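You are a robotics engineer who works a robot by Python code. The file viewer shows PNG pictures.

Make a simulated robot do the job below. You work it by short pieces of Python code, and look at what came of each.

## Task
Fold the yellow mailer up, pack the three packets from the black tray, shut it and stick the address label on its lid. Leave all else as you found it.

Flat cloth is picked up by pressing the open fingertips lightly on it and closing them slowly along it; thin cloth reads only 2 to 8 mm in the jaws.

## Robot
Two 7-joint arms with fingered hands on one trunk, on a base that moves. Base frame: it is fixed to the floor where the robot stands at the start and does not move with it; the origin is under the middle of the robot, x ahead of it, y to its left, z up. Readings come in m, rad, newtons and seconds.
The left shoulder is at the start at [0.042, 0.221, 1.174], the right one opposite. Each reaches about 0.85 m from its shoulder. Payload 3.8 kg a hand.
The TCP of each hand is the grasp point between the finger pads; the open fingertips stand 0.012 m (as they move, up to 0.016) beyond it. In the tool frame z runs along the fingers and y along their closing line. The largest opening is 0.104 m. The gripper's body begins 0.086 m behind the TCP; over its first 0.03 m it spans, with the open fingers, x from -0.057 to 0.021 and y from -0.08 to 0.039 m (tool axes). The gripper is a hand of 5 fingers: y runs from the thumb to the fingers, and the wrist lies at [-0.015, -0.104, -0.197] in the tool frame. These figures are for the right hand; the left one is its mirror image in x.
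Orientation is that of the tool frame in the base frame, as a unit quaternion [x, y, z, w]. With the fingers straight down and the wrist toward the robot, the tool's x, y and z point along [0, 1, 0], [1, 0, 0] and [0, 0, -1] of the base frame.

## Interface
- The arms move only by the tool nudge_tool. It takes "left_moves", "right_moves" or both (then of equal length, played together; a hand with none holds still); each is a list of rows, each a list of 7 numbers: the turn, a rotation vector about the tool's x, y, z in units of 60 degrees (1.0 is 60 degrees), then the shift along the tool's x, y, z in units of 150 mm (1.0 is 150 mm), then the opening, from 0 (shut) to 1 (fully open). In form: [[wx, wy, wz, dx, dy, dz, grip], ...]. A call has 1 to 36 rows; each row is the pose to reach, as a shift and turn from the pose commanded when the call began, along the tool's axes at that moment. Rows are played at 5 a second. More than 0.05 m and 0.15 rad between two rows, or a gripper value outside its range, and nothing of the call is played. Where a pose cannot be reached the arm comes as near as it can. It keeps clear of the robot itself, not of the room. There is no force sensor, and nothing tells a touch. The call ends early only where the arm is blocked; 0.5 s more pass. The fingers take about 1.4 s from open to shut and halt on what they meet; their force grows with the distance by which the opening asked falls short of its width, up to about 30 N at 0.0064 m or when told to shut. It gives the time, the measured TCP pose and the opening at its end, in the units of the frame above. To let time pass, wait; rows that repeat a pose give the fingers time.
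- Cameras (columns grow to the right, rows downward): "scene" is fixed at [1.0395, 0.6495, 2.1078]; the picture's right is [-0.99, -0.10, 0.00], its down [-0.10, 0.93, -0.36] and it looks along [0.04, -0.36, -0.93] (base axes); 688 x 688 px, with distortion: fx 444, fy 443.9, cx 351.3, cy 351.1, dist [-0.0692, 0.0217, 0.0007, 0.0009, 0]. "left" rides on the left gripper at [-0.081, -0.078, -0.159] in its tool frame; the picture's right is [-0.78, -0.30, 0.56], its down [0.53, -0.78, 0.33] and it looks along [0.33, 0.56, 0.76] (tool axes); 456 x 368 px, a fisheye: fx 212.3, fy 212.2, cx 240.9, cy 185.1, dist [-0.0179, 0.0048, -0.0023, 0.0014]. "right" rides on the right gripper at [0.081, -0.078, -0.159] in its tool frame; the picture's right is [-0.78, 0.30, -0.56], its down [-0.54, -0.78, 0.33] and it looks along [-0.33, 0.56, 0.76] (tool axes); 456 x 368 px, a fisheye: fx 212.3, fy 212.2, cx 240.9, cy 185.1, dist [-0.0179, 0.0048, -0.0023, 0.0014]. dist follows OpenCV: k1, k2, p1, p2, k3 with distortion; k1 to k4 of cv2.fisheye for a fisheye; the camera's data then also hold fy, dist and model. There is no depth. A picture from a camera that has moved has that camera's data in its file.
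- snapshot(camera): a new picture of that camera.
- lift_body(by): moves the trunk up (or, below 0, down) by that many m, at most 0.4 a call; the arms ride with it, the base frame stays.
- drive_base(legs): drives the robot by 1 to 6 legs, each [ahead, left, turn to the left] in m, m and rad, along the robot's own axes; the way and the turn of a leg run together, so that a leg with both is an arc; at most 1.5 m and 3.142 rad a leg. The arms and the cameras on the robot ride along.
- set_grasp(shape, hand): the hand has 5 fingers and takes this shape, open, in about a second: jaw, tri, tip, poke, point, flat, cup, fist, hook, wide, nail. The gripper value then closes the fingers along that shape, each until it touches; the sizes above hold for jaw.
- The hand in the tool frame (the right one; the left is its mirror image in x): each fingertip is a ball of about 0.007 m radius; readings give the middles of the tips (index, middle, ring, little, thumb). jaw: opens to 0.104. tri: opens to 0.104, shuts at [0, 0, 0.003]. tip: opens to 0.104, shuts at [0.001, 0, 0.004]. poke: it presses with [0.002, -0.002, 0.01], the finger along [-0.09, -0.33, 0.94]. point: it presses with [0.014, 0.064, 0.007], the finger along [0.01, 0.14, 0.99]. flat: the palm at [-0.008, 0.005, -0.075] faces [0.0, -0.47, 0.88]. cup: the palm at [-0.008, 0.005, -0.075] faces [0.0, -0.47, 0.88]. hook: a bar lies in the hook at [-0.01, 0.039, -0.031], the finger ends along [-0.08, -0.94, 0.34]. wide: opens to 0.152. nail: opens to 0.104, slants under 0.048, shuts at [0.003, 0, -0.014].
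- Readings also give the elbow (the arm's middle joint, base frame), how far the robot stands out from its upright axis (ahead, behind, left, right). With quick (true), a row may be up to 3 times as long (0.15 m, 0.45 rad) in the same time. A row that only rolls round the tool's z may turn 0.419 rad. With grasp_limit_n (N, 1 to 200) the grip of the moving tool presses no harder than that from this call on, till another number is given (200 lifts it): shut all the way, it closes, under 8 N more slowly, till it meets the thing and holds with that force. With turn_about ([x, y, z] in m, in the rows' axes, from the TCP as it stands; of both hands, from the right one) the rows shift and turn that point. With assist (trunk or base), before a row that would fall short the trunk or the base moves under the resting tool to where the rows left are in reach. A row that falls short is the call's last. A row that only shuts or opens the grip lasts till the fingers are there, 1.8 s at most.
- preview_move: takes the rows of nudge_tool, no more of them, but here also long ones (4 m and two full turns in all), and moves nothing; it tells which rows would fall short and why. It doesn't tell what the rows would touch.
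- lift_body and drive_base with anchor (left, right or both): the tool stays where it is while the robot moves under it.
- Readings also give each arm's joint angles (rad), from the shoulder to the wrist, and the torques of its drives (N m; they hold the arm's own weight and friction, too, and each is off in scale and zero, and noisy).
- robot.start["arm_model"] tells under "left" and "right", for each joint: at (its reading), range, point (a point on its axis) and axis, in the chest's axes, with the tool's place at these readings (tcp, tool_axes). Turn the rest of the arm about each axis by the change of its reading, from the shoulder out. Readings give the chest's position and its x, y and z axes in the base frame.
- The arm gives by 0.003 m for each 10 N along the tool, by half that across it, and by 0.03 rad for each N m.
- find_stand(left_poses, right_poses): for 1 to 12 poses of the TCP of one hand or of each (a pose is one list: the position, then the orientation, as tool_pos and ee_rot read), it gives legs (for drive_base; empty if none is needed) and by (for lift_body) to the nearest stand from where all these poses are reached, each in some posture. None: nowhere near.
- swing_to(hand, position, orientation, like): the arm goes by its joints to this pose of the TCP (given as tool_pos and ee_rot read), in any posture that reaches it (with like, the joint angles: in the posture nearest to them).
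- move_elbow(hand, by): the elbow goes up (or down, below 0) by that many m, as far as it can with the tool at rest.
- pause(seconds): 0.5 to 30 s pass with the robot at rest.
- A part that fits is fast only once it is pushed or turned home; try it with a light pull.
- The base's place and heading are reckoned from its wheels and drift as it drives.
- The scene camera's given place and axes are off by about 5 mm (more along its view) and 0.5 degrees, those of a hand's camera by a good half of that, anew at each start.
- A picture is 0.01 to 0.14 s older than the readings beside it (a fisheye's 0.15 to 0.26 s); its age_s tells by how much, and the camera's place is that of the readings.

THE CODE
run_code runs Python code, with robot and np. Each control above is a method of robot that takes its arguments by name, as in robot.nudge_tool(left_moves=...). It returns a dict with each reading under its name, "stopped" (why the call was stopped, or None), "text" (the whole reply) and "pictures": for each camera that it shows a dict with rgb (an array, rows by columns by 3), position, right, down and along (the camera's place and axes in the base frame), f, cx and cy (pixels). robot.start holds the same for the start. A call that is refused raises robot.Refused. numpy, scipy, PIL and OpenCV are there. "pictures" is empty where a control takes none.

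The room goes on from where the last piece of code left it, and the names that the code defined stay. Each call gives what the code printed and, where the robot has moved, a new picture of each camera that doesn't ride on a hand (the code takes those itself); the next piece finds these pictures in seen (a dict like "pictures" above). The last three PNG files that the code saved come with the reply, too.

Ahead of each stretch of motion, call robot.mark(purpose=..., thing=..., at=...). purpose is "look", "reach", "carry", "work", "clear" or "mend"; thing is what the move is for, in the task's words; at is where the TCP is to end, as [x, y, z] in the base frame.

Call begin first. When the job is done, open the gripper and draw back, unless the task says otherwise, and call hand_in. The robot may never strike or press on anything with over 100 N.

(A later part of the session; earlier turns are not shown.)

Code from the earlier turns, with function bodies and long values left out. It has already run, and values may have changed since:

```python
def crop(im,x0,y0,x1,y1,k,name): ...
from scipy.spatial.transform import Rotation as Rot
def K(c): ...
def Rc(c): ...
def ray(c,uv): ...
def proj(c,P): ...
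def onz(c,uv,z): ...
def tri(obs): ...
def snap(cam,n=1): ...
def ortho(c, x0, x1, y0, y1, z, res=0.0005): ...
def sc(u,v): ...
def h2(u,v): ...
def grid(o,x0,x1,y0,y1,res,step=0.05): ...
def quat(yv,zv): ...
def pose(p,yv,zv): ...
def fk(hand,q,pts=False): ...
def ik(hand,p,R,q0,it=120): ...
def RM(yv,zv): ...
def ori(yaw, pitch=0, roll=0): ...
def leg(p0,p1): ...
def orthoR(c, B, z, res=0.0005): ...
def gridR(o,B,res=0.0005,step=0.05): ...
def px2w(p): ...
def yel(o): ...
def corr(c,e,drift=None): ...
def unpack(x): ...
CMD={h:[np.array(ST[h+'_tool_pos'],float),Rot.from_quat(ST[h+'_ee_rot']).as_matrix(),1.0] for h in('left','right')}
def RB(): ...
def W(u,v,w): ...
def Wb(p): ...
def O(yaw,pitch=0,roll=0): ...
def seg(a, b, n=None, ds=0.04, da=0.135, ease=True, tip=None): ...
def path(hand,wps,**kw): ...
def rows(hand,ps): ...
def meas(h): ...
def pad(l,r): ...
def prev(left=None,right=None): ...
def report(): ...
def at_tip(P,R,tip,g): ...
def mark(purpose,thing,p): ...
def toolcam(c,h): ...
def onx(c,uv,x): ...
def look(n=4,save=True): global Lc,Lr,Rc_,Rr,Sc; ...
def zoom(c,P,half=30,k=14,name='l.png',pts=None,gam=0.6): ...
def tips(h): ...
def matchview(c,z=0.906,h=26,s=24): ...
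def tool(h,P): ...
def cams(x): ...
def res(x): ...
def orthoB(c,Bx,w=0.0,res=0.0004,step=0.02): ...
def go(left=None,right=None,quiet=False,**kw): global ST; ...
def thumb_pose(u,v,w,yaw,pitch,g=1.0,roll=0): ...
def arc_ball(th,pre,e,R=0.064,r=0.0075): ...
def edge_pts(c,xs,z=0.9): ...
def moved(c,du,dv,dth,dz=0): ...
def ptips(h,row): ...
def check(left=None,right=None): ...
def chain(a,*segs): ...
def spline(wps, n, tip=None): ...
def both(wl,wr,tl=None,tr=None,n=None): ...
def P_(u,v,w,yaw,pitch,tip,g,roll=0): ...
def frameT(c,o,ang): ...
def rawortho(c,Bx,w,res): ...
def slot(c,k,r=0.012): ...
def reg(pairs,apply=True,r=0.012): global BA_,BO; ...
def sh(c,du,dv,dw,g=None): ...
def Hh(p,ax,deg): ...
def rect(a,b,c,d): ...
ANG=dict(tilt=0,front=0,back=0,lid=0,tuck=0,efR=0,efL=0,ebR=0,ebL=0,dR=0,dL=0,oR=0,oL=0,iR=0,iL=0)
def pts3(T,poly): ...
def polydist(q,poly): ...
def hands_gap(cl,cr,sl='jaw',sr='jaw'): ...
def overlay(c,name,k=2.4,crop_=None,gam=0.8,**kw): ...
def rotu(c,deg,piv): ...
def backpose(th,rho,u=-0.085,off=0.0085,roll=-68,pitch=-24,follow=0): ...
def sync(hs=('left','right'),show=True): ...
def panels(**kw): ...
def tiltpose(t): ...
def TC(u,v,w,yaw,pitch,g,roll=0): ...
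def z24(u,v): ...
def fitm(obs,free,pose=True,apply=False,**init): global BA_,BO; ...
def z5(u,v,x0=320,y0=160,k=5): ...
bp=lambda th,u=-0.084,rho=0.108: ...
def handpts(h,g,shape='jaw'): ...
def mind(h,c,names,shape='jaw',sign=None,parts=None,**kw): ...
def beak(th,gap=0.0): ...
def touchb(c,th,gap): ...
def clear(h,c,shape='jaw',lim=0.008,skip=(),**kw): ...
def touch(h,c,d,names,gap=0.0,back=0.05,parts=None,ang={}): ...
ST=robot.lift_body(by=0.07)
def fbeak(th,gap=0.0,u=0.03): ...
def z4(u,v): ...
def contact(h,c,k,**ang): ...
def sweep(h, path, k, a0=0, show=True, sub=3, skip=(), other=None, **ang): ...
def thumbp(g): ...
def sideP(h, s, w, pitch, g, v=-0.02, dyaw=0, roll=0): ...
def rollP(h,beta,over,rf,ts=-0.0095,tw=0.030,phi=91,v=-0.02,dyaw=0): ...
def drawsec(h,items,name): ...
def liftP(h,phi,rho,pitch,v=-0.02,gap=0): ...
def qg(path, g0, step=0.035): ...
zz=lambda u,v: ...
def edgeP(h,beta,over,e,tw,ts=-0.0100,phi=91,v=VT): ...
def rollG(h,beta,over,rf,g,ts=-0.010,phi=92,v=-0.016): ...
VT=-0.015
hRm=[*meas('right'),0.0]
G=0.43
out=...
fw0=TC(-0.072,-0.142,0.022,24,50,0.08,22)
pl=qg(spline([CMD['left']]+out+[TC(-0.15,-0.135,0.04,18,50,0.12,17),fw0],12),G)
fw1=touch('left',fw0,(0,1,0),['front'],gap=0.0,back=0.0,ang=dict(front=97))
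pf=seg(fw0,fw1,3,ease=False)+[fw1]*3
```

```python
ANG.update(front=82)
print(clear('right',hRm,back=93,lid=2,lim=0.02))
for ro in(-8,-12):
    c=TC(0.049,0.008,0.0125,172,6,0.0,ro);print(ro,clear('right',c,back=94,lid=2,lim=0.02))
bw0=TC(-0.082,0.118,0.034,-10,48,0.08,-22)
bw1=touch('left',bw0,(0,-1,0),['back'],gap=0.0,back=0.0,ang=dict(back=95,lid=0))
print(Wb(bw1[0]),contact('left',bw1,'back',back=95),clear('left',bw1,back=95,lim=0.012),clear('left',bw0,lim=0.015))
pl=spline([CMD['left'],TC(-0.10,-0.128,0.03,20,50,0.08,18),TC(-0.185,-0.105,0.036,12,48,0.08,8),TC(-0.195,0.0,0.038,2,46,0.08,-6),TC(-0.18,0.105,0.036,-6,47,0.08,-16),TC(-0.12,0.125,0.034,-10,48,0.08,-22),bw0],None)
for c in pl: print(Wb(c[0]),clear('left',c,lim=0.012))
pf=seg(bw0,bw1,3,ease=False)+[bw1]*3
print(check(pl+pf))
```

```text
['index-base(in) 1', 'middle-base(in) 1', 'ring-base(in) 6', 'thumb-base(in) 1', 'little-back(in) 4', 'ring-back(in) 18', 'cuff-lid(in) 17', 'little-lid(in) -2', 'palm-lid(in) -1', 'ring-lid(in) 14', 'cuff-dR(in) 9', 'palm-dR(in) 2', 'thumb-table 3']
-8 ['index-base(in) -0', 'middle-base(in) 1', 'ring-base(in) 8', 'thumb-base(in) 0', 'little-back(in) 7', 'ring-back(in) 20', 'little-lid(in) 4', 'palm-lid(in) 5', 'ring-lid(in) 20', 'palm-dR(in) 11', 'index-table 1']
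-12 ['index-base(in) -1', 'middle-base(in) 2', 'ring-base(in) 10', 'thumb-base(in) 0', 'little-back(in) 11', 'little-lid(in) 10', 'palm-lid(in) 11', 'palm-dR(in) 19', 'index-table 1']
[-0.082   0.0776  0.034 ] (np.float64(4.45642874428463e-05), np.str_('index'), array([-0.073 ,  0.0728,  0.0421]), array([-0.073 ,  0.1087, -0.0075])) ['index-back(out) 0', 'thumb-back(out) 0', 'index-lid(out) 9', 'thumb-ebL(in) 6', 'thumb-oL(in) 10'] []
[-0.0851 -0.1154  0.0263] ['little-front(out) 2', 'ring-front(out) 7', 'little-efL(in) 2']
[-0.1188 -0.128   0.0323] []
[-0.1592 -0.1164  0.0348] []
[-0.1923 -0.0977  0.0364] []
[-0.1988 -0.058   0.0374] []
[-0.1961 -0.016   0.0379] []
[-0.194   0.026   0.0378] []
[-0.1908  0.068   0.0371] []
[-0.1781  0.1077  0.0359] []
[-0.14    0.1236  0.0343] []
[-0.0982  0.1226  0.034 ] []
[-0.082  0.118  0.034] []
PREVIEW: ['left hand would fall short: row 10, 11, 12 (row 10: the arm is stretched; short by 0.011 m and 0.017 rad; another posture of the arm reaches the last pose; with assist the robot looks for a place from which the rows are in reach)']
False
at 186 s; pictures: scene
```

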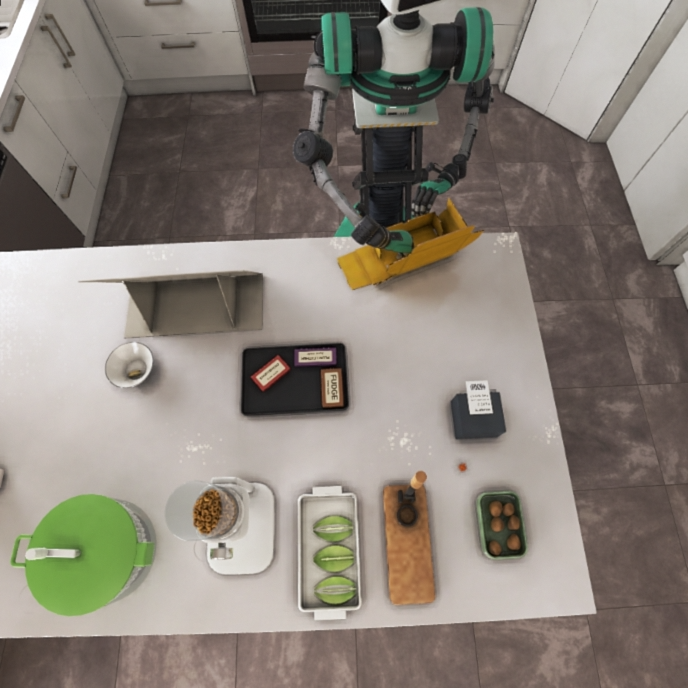

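```python
for yw,pt,ro in[(-2,56,-12),(0,60,-8),(-4,58,-10),(-6,60,-8)]:
    bw0=TC(-0.086,0.116,0.036,yw,pt,0.08,ro)
    bw1=touch('left',bw0,(0,-1,0),['back'],gap=0.0,back=0.0,ang=dict(back=95,lid=0))
    pl=spline([CMD['left'],TC(-0.10,-0.128,0.03,20,50,0.08,18),TC(-0.185,-0.105,0.036,12,50,0.08,8),TC(-0.195,0.0,0.038,4,52,0.08,-2),TC(-0.175,0.10,0.037,yw,pt,0.08,ro),TC(-0.12,0.118,0.036,yw,pt,0.08,ro),bw0],None)
    pf=seg(bw0,bw1,3,ease=False)+[bw1]*3
    print(yw,pt,ro,Wb(bw1[0]),contact('left',bw1,'back',back=95)[1:3],clear('left',bw1,back=95,lim=0.012),[clear('left',c,lim=0.006) for c in pl[-5:]],check(pl+pf))
```

```text
-2 56 -12 [-0.086   0.0771  0.036 ] (np.str_('index'), array([-0.0774,  0.0725,  0.0447])) ['index-back(out) 0', 'thumb-back(out) 1', 'index-lid(out) 4', 'index-ebL(in) 6', 'thumb-ebL(out) 2', 'index-dL(out) 4', 'thumb-oL(in) -2', 'thumb-sL(out) 2', 'index-iL(in) 7', 'palm-iL(out) 11', 'thumb-iL(out) 5', 'cuff-table 11'] [[], [], [], [], []] True
0 60 -8 [-0.086   0.0773  0.036 ] (np.str_('index'), array([-0.0778,  0.0725,  0.0449])) ['index-back(out) 0', 'thumb-back(out) 1', 'index-lid(out) 2', 'index-ebL(in) 3', 'thumb-ebL(in) 1', 'index-dL(out) 2', 'palm-dL(out) 8', 'thumb-oL(out) -4', 'thumb-sL(out) 1', 'index-iL(out) 1', 'palm-iL(out) 9', 'thumb-iL(out) 5', 'cuff-table -3'] [[], ['cuff-table -1'], ['cuff-table -3'], ['cuff-table -3'], ['index-dL(out) 4', 'palm-dL(out) 4', 'cuff-table -3']] True
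-4 58 -10 [-0.086   0.0776  0.036 ] (np.str_('index'), array([-0.0779,  0.0725,  0.0448])) ['index-back(out) 0', 'thumb-back(out) 2', 'index-lid(out) 4', 'index-ebL(in) 6', 'thumb-ebL(in) 3', 'index-dL(out) 4', 'thumb-oL(out) -0', 'thumb-sL(out) 4', 'index-iL(in) 7', 'thumb-iL(out) 7', 'cuff-table 4'] [[], [], ['cuff-table 5'], ['cuff-table 4'], ['cuff-table 4']] True
-6 60 -8 [-0.086   0.0781  0.036 ] (np.str_('index'), array([-0.0784,  0.0725,  0.0449])) ['index-back(out) 0', 'thumb-back(out) 3', 'index-lid(out) 4', 'index-ebL(in) 5', 'thumb-ebL(in) 4', 'index-dL(out) 4', 'thumb-oL(in) 2', 'thumb-sL(out) 7', 'index-iL(in) 6', 'thumb-iL(out) 10', 'cuff-table -3'] [[], ['cuff-table -0'], ['cuff-table -3'], ['cuff-table -3'], ['cuff-table -3']] True
at 186 s; pictures: scene
```

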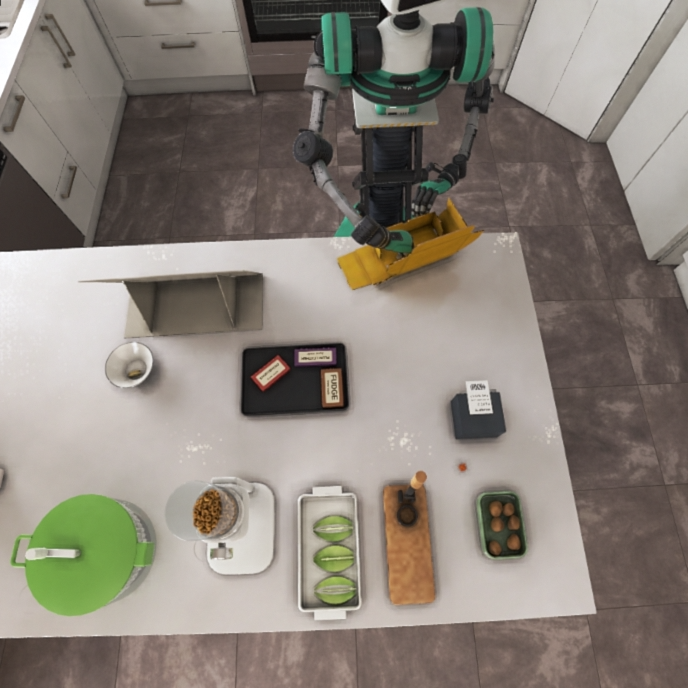

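```python
done=False
for yw,pt,ro in[(-9,53,-13),(-8,54,-12),(-7,55,-12),(-6,55,-12)]:
    bw0=TC(-0.086,0.113,0.037,yw,pt,0.08,ro)
    bw1=touch('left',bw0,(0,-1,0),['back'],gap=0.0,back=0.0,ang=dict(back=95,lid=0))
    pl=spline([CMD['left'],TC(-0.10,-0.128,0.03,20,50,0.08,18),TC(-0.185,-0.105,0.036,12,50,0.08,8),TC(-0.195,0.0,0.038,4,52,0.08,-2),TC(-0.175,0.10,0.037,yw,pt,0.08,ro),TC(-0.12,0.116,0.037,yw,pt,0.08,ro),bw0],None)
    pf=seg(bw0,bw1,3,ease=False)+[bw1]*3
    ok=check(pl+pf);print(yw,pt,ro,clear('left',bw1,back=95,lim=0.008),[clear('left',c,lim=0.006) for c in pl[-5:]],ok)
    if ok: break
hc=CMD['right'];piv=np.array([0.0,-0.002,0.003])
hR3=at_tip(hc[0]+hc[1]@piv+[0,0,0.0005],O(173,6,-9),piv,hc[2])
if ok:
    pr=seg(hc,hR3,len(pl),tip=piv)
    mark('mend','yellow mailer (back wall upright)',bw1[0])
    if check(pl+pf,pr): go(pl+pf,pr)
    look(1,False);look(2,False)
    overlay(Rc_,'r.png',back=94);overlay(Lc,'l.png',back=94)
```

```text
-9 53 -13 ['index-back(out) 0', 'thumb-back(out) 2', 'index-lid(out) 6', 'thumb-ebL(out) 5', 'index-dL(out) 7', 'thumb-oL(in) 6'] [[], [], [], [], []] True
t 190.5
left box [-0.0884  0.0817  0.039 ] err [-0.0024  0.0036  0.002 ] rot [ 0.005  -0.0008  0.0092] w 0.0076 q [0.702, 0.346, -0.314, 0.817, 2.063, -1.398, -1.503] tq [11.74, 0.73, 1.17, 6.19, 0.82, -1.97, 0.13]
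right box [0.0502 0.0079 0.0152] err [ 0.0015 -0.0002  0.0102] rot [-0.0043  0.0076  0.0041] w 0.0003 q [0.944, 0.405, -0.864, 1.194, -1.587, 1.318, 1.758] tq [9.69, -0.76, 0.73, 1.27, -0.92, -1.1, -0.36]
at 191 s; pictures: scene, r.png, l.png
```

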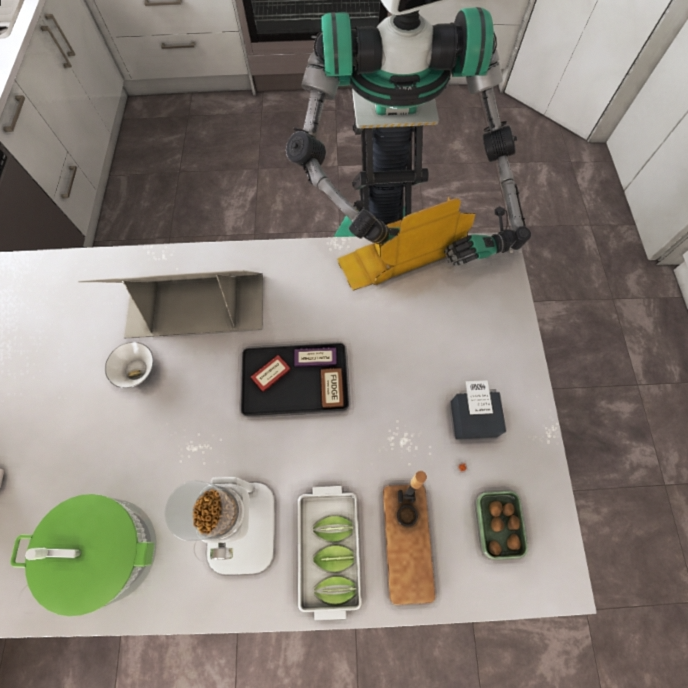

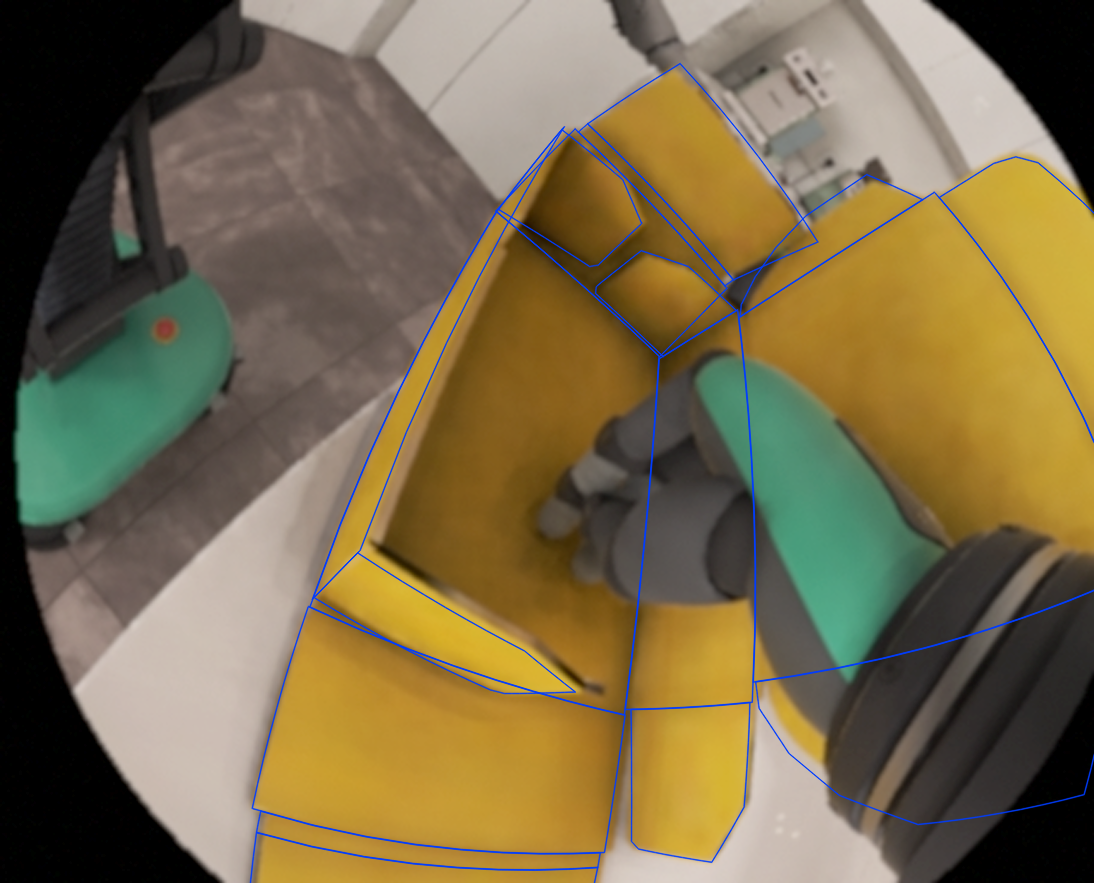

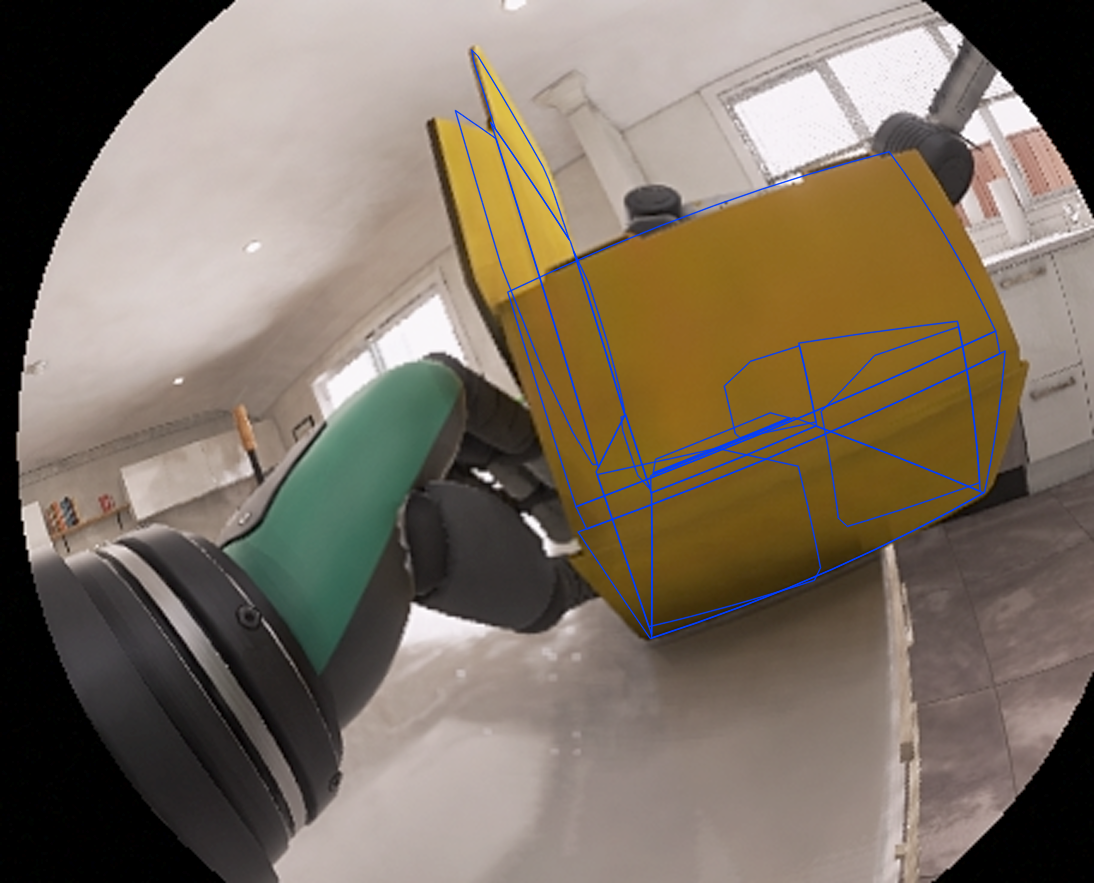

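```python
obs=[(Lc,'iL',(-.241,-.064),z24(919,150)),(Lc,'iL',(-.241,.063),z24(497,305)),(Lc,'oL',(-.171,-.0695),z24(1027,362)),(Lc,'oL',(-.171,.0685),z24(569,555)),(Lc,'oL',(-.108,.0685),z24(647,640)),(Rc_,'iL',(-.241,-.064),z24(678,66)),(Rc_,'oR',(.171,-.0695),z24(252,806)),(Rc_,'front',(.1055,-.133),z24(376,543)),(Rc_,'front',(.1055,-.069),z24(314,598))]
r=fitm(obs,['oL','iL','front'],apply=True);ANG.update({k:float(v) for k,v in r.items()});ANG.update(back=86,lid=2)
def cfgP(h,phi,beta,rf,g,v,of=0.0088,ot=0.0092):
    # hand pose with the finger tips on the inner wall at rf from its crease and the thumb on the outer wall
    n='L' if h=='left' else 'R';sg=-1 if h=='left' else 1;PN=panels(**{'o'+n:phi,'i'+n:beta})
    def pt(k,a,off):
        q=(PN[k][0]@np.array([sg*a,v,-off,1]))[:3];return np.array([0.108-sg*q[0],q[2]+0.001])
    f=pt('i'+n,0.178+rf,of);D=0.0145+0.104*g
    rs=np.arange(0.012,0.075,0.0002);t=np.array([pt('o'+n,0.108+x,ot) for x in rs]);d=np.linalg.norm(t-f,axis=1)
    i=d.argmin();j=np.argmin(np.abs(d[:i+1]-D));T=t[j];dd=f-T;p=np.degrees(np.arctan2(dd[1],dd[0]))
    c=sideP(h,T[0],T[1],p,g,v);return c,p,rs[j],d[j]-D
CF=[(58,43,0.052,0.58),(68,45,0.052,0.58),(77,51,0.051,0.58),(83,61,0.050,0.58),(86,74,0.048,0.58),(87,88,0.046,0.58),(88,103,0.044,0.54),(88,118,0.042,0.48),(89,133,0.040,0.40),(89,148,0.038,0.31),(90,162,0.036,0.22),(90,176,0.034,0.13)]
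it=[];CP=[]
for ph,b,rf,g in CF:
    c,p,rho,e=cfgP('left',ph,b,rf,g,VT);CP.append(c);it.append((c,dict(oL=ph,iL=b)));print(ph,b,'pitch %.0f rho %.3f e %.4f'%(p,rho,e),clear('left',c,oL=ph,iL=b,lim=0.004,skip=('efL',)))
drawsec('left',it,'a.png')
```

```text
du,dv mm, turn [-1.6  0.6 -0.3] {'oL': np.float64(52.7), 'iL': np.float64(46.5), 'front': np.float64(84.1)} res [4.5 1.7 2.7 3.  0.3 1.4 1.7 1.3 2. ]
58 43 pitch 89 rho 0.052 e -0.0001 ['thumb-oL(out) 1', 'index-iL(out) 2', 'middle-iL(out) 1']
68 45 pitch 77 rho 0.052 e -0.0000 ['thumb-oL(out) 1', 'index-iL(out) 2', 'middle-iL(out) 1']
77 51 pitch 64 rho 0.050 e -0.0000 ['thumb-oL(out) 1', 'index-iL(out) 2', 'middle-iL(out) 1']
83 61 pitch 52 rho 0.048 e 0.0001 ['thumb-oL(out) 2', 'index-iL(out) 2', 'middle-iL(out) 1']
86 74 pitch 44 rho 0.043 e 0.0000 ['thumb-oL(out) 2', 'index-iL(out) 2', 'middle-iL(out) 1']
87 88 pitch 39 rho 0.035 e 0.0000 ['thumb-oL(out) 2', 'index-iL(out) 2', 'middle-iL(out) 1']
88 103 pitch 33 rho 0.030 e -0.0000 ['thumb-oL(out) 2', 'index-iL(out) 2', 'middle-iL(out) 2']
88 118 pitch 29 rho 0.026 e 0.0000 ['thumb-oL(out) 2', 'index-iL(out) 2', 'middle-iL(out) 2']
89 133 pitch 22 rho 0.025 e 0.0000 ['thumb-oL(out) 2', 'index-iL(out) 2', 'middle-iL(out) 2']
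89 148 pitch 17 rho 0.025 e -0.0000 ['thumb-oL(out) 2', 'index-iL(out) 2', 'middle-iL(out) 2', 'ring-iL(out) 4']
90 162 pitch 6 rho 0.029 e 0.0000 ['thumb-oL(out) 2', 'index-iL(out) 2', 'middle-iL(out) 1', 'ring-iL(out) 3']
90 176 pitch -0 rho 0.030 e 0.0009 ['thumb-oL(out) 2', 'index-iL(out) 0', 'little-iL(out) 2', 'middle-iL(out) 0', 'ring-iL(out) 2']
at 191 s; pictures: a.png
```

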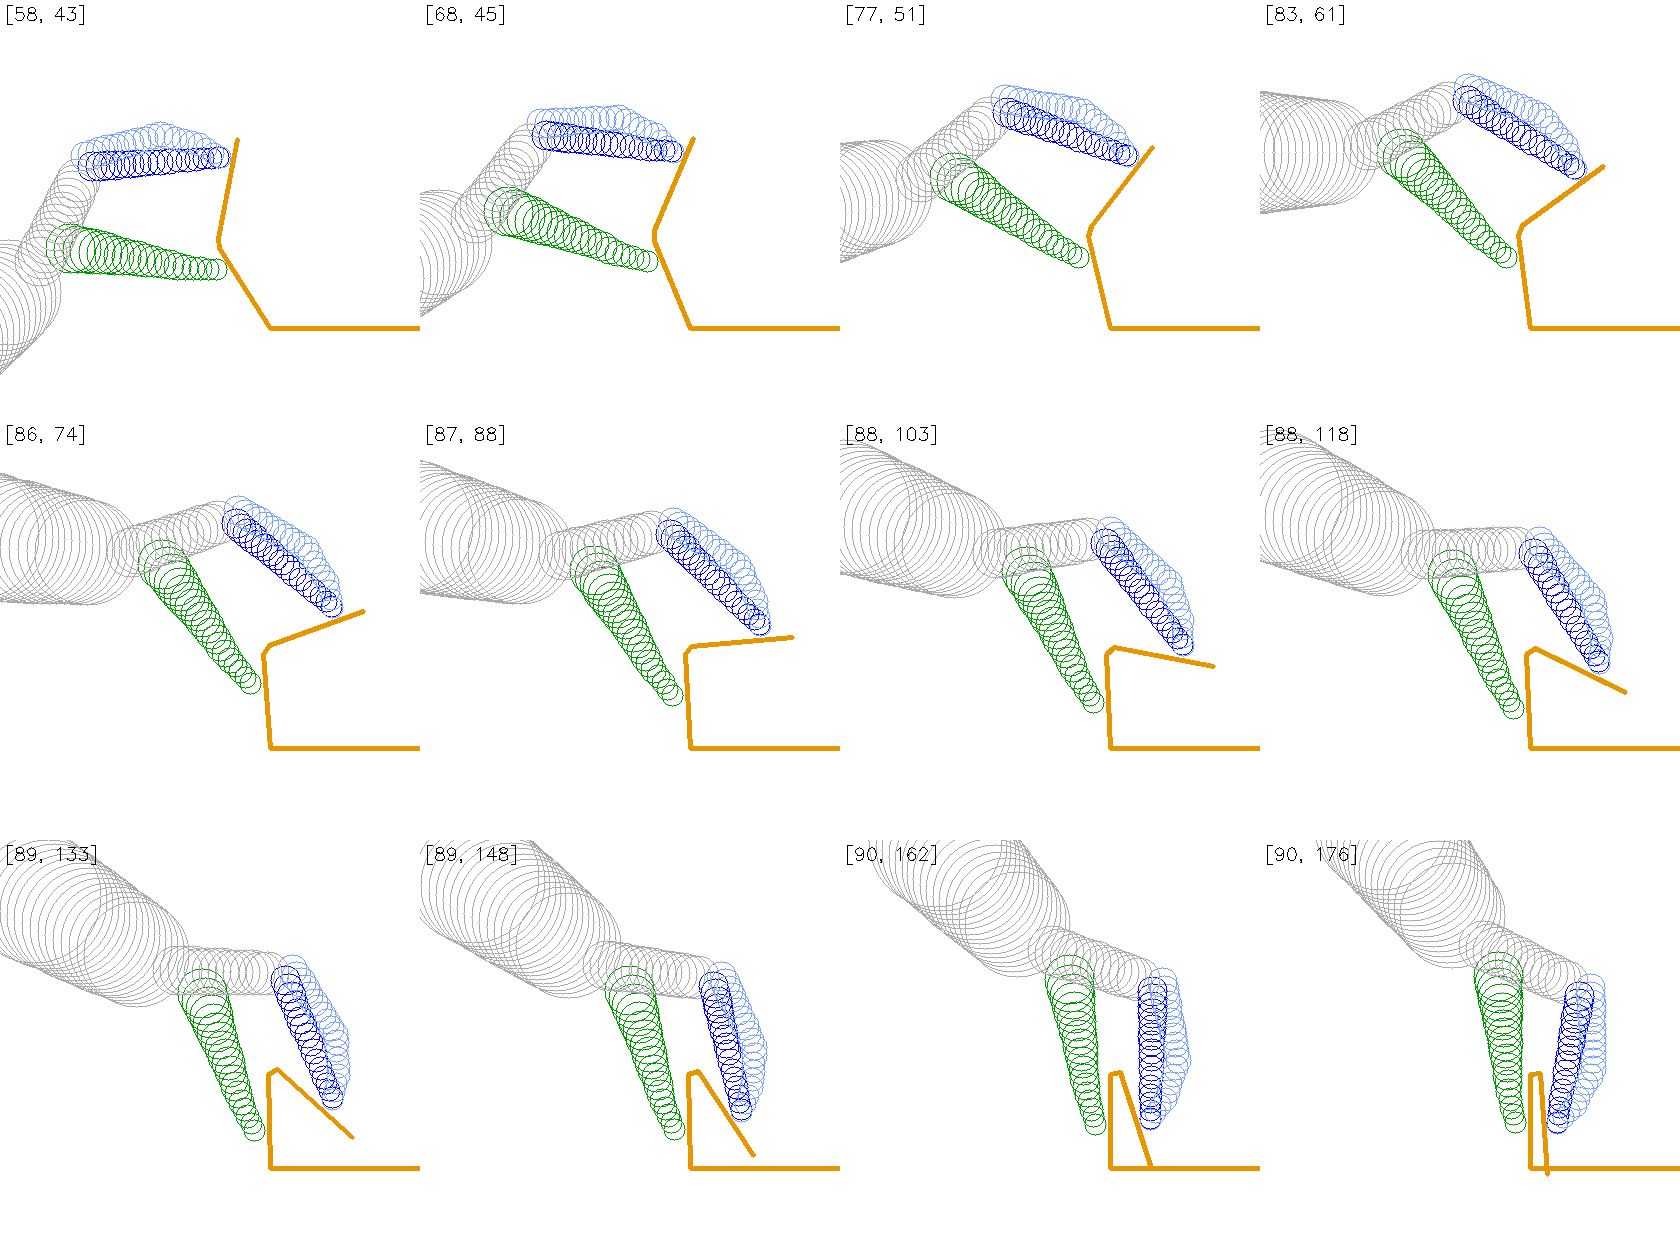

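```python
def fingP(h,phi,beta,rf,g,pitch,v,of=0.0088):
    n='L' if h=='left' else 'R';sg=-1 if h=='left' else 1;PN=panels(**{'o'+n:phi,'i'+n:beta})
    q=(PN['i'+n][0]@np.array([sg*(0.178+rf),v,-of,1]))[:3];f=np.array([0.108-sg*q[0],q[2]+0.001]);D=0.0145+0.104*g;t=np.radians(pitch)
    return sideP(h,f[0]-D*np.cos(t),f[1]-D*np.sin(t),pitch,g,v)
G=0.58
ap=fingP('left',53,46,0.055,G,64,VT,of=0.022)
pl=qg(spline([CMD['left'],TC(-0.12,0.108,0.05,-8,54,0.2,-12),TC(-0.195,0.10,0.07,-4,58,G,-6),TC(-0.21,0.04,0.08,0,62,G,0),ap],9),0.08)
for c in pl: print(Wb(c[0]),round(c[2],2),clear('left',c,lim=0.010,back=88))
mark('reach','yellow mailer (left inner wall)',ap[0])
if check(pl): go(pl)
print(ST['left_fingertips'],Wb(tips('left')))
look(1,False);look(2,False)
overlay(Rc_,'r.png');overlay(Lc,'l.png')
```

```text
[-0.0959  0.0904  0.0414] 0.08 ['index-back(out) 7', 'index-lid(out) 9', 'index-dL(out) 9']
[-0.1212  0.1086  0.0504] 0.2 []
[-0.1519  0.1145  0.0584] 0.37 []
[-0.183   0.1093  0.0659] 0.54 []
[-0.2012  0.0852  0.0734] 0.58 []
[-0.2088  0.0539  0.0782] 0.58 []
[-0.2061  0.0222  0.082 ] 0.58 []
[-0.1892 -0.0053  0.0842] 0.58 []
[-0.1805 -0.015   0.0847] 0.58 []
t 194.0
left box [-0.1813 -0.0151  0.0847] err [-0.0007 -0.0001 -0.    ] rot [ 0.0027 -0.0001  0.0039] w 0.0607 q [0.017, 0.506, 0.042, 1.616, 2.271, -1.248, -1.606] tq [7.95, 5.78, 4.27, 5.81, 1.18, -0.14, -0.03]
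right box [0.0513 0.0078 0.0147] err [0.0011 0.     0.0097] rot [-0.0025  0.0087  0.003 ] w 0.0004 q [0.944, 0.405, -0.864, 1.194, -1.588, 1.316, 1.758] tq [9.59, -0.14, 1.32, 1.54, -0.9, -0.74, -0.28]
[[-0.0064, 0.037, 0.0044], [0.0106, 0.0371, 0.0041], [0.0278, 0.0368, 0.0012], [0.0422, 0.0403, -0.0125], [-0.0008, -0.038, 0.0032]] [[-0.1611 -0.0215  0.116 ]
 [-0.1614 -0.0045  0.1163]
 [-0.1642  0.0127  0.1173]
 [-0.175   0.027   0.1265]
 [-0.195  -0.0158  0.0491]]
at 194 s; pictures: scene, r.png, l.png
```

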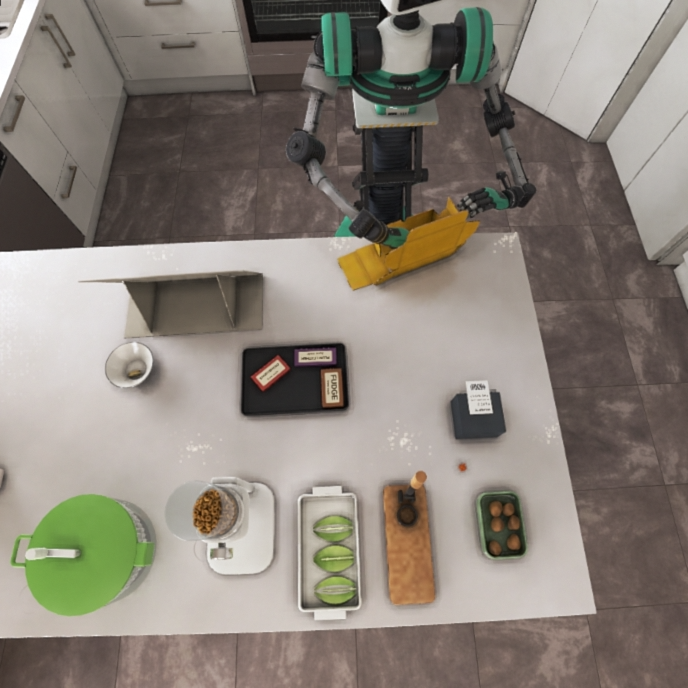

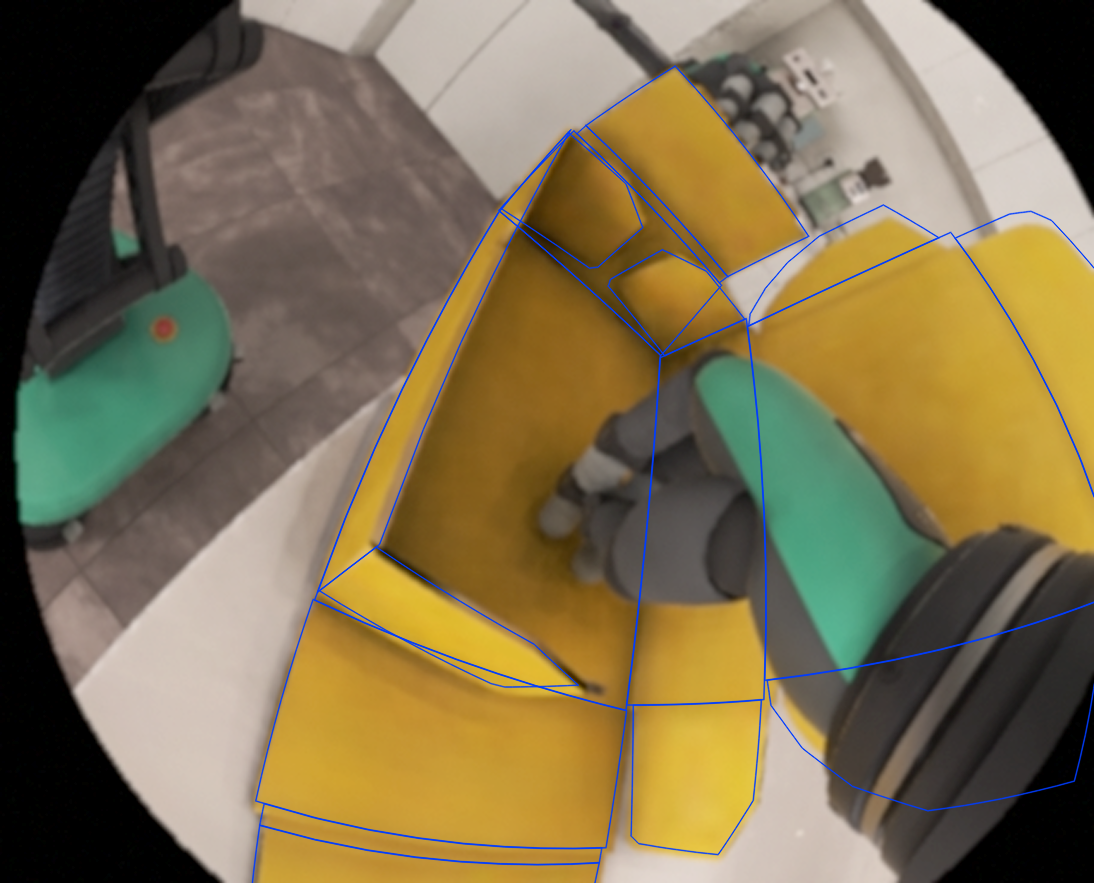

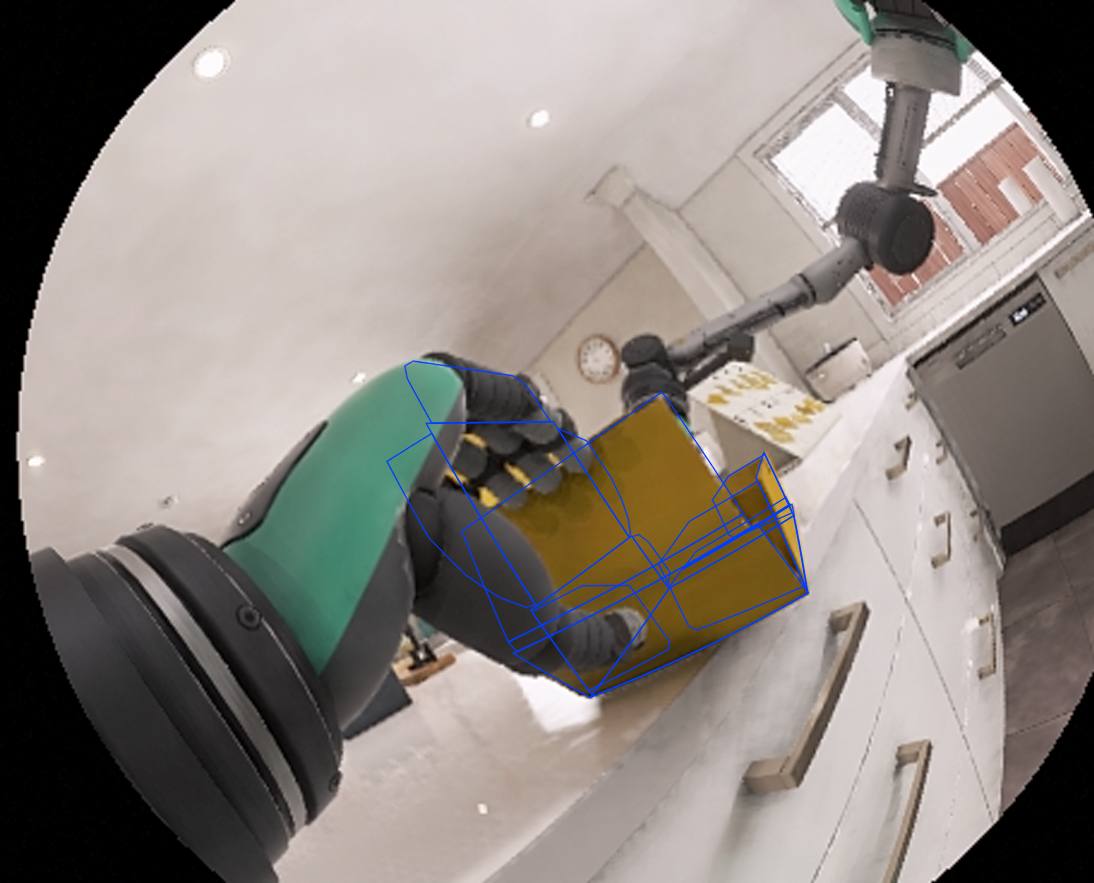

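```python
ANG.update(back=83)
PP=[fingP('left',55,46,0.051,G,64,VT),fingP('left',66,47,0.050,G,63,VT),fingP('left',76,52,0.049,G,59,VT)]
for ph,b,rf,g in [(82,61,0.047,G),(85,74,0.045,G),(86,88,0.043,0.54),(87,103,0.041,0.50)]:
    c,p,rho,e=cfgP('left',ph,b,rf,g,VT);PP.append(c);print(ph,b,round(p),round(rho,3),round(e,4))
print([round(np.linalg.norm(Rot.from_matrix(a[1].T@b[1]).as_rotvec()),3) for a,b in zip([CMD['left']]+PP,PP)])
PP=PP[:3]+seg(PP[2],PP[3],2,ease=False)+seg(PP[3],PP[4],2,ease=False)+PP[5:]
mark('work','yellow mailer (roll left inner wall)',W(-0.104,VT,0.03))
if check(PP): go(PP)
print(ST['left_fingertips'],Wb(tips('left')))
look(1,False);look(3,False)
A=dict(oL=87,iL=103,efL=88,ebL=88)
overlay(Rc_,'r.png',**A);overlay(Lc,'l.png',**A)
```

```text
82 61 56 0.045 -0.0
85 74 48 0.039 -0.0001
86 88 40 0.038 0.0
87 103 33 0.034 0.0
[np.float64(0.0), np.float64(0.017), np.float64(0.07), np.float64(0.052), np.float64(0.143), np.float64(0.144), np.float64(0.114)]
t 196.3
left box [-0.0953 -0.015   0.0567] err [-0.002   0.      0.0005] rot [0.0053 0.0023 0.0004] w 0.0454 q [0.305, 0.693, -0.386, 1.799, 1.717, -0.934, -1.051] tq [9.54, 4.51, 4.33, 5.15, 0.32, 0.51, -0.01]
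right box [0.0493 0.0092 0.0155] err [-0.001   0.0015  0.0105] rot [0.0019 0.0132 0.0032] w 0.0003 q [0.944, 0.401, -0.862, 1.189, -1.585, 1.312, 1.752] tq [9.21, 3.05, 0.83, 0.54, -1.56, 0.64, -0.19]
[[-0.0061, 0.0303, 0.004], [0.0113, 0.0304, 0.0038], [0.0276, 0.0268, 0.0003], [0.0416, 0.0299, -0.0117], [-0.0006, -0.0266, 0.0019]] [[-0.0677 -0.0212  0.0698]
 [-0.0677 -0.0038  0.0701]
 [-0.0727  0.0125  0.0712]
 [-0.0766  0.0265  0.083 ]
 [-0.1166 -0.0155  0.0407]]
at 197 s; pictures: scene, r.png, l.png
```

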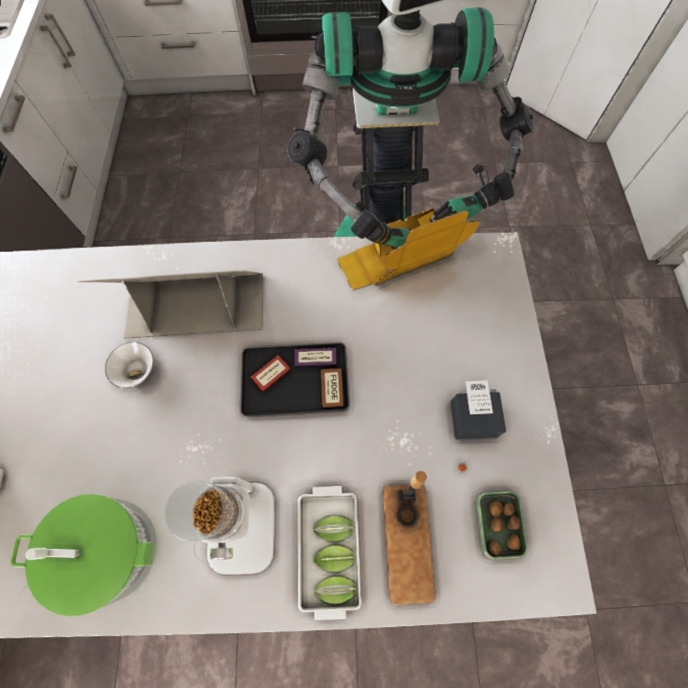

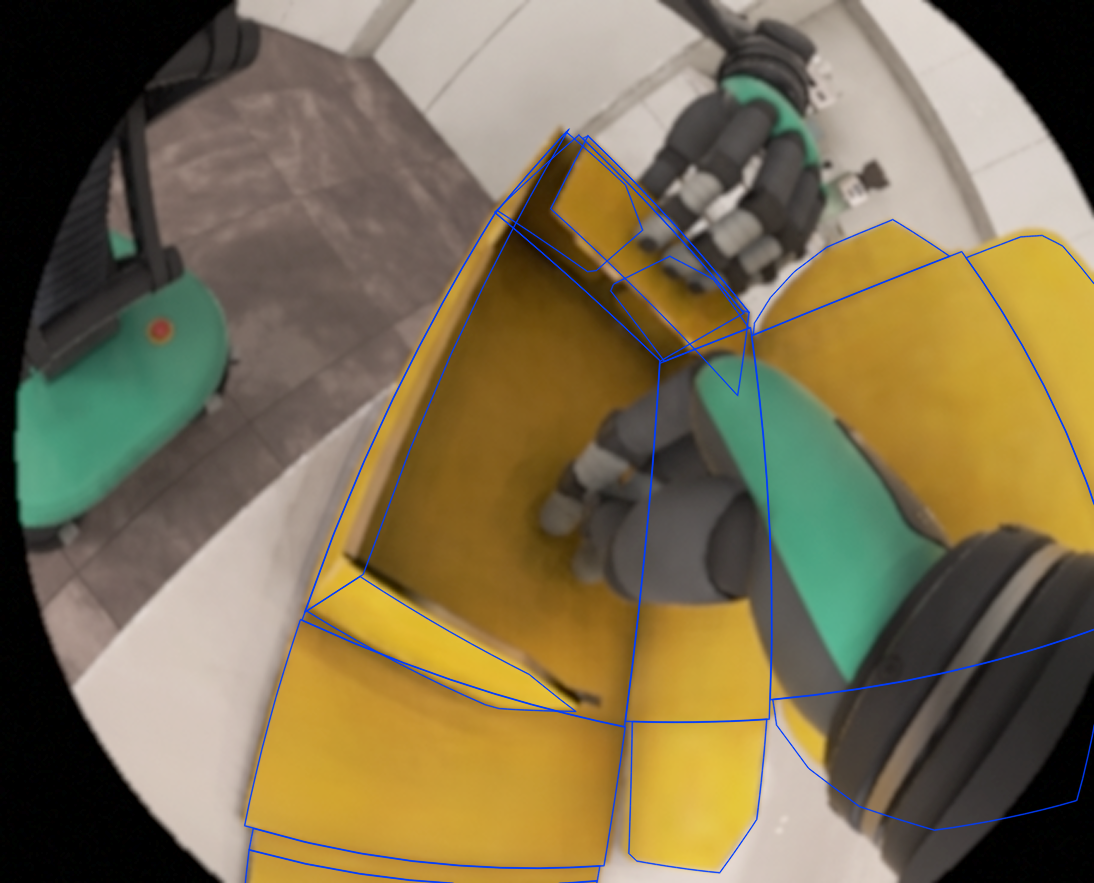

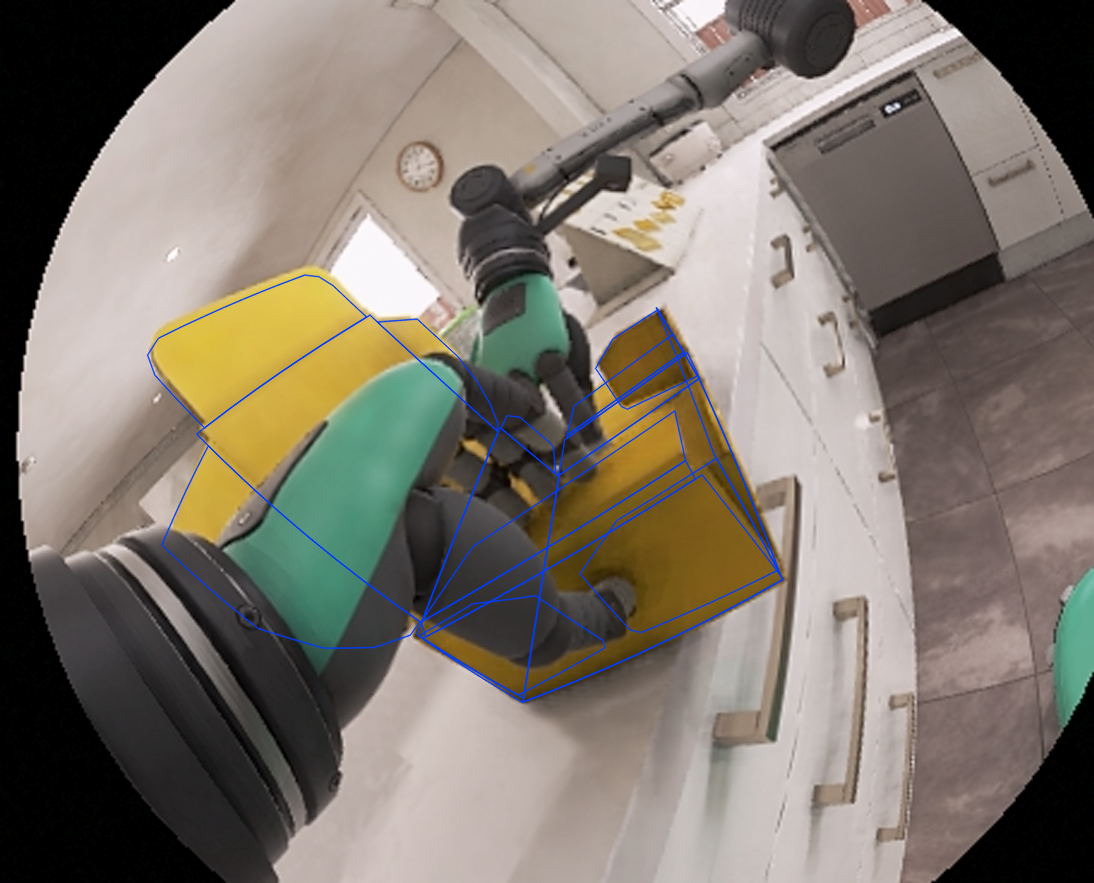

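```python
PP=[]
for ph,b,rf,g in [(87,116,0.041,0.46),(87,129,0.041,0.41),(87,142,0.041,0.345),(88,154,0.041,0.27)]:
    c,p,rho,e=cfgP('left',ph,b,rf,g,VT);PP.append(c);print(ph,b,round(p),round(rho,3),round(e,4))
print([round(np.linalg.norm(Rot.from_matrix(a[1].T@b[1]).as_rotvec()),3) for a,b in zip([CMD['left']]+PP,PP)])
PP=qg(spline([CMD['left']]+PP,5),0.5);print([c[2] for c in PP])
if check(PP): go(PP)
print(ST['left_fingertips'],Wb(tips('left')))
look(1,False);look(3,False)
A=dict(oL=88,iL=154,efL=88,ebL=88)
overlay(Rc_,'r.png',**A);overlay(Lc,'l.png',**A);crop((255*(Rc_['rgb']/255.)**0.7).astype(np.uint8),190,20,350,180,6,'a.png')
```

```text
87 116 27 0.032 -0.0
87 129 21 0.03 0.0
87 142 14 0.029 -0.0
88 154 2 0.032 0.0008
[np.float64(0.108), np.float64(0.094), np.float64(0.128), np.float64(0.212)]
[0.5, 0.40438655425171427, 0.3366702143436454, 0.27, 0.27]
t 198.1
left box [-0.0962 -0.0144  0.0411] err [0.0015 0.0006 0.004 ] rot [ 0.008  -0.0037  0.003 ] w 0.0365 q [0.663, 0.688, -0.7, 1.81, 1.248, -1.229, -0.531] tq [9.02, 4.08, 4.73, 2.91, -0.27, -0.45, -0.09]
right box [0.0485 0.01   0.0146] err [-0.0017  0.0022  0.0096] rot [0.0046 0.0123 0.003 ] w 0.0003 q [0.942, 0.401, -0.862, 1.192, -1.587, 1.309, 1.752] tq [8.29, 2.24, 0.72, 1.07, -1.41, 0.1, -0.29]
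[[-0.0059, 0.0238, 0.0046], [0.0112, 0.0251, 0.0031], [0.0272, 0.0235, -0.0003], [0.0419, 0.0231, -0.0127], [-0.0002, -0.0223, 0.0022]] [[-0.0722 -0.0202  0.0373]
 [-0.071  -0.0031  0.039 ]
 [-0.0728  0.0128  0.0425]
 [-0.0737  0.0274  0.055 ]
 [-0.1184 -0.0147  0.0381]]
at 198 s; pictures: scene, r.png, l.png, a.png
```

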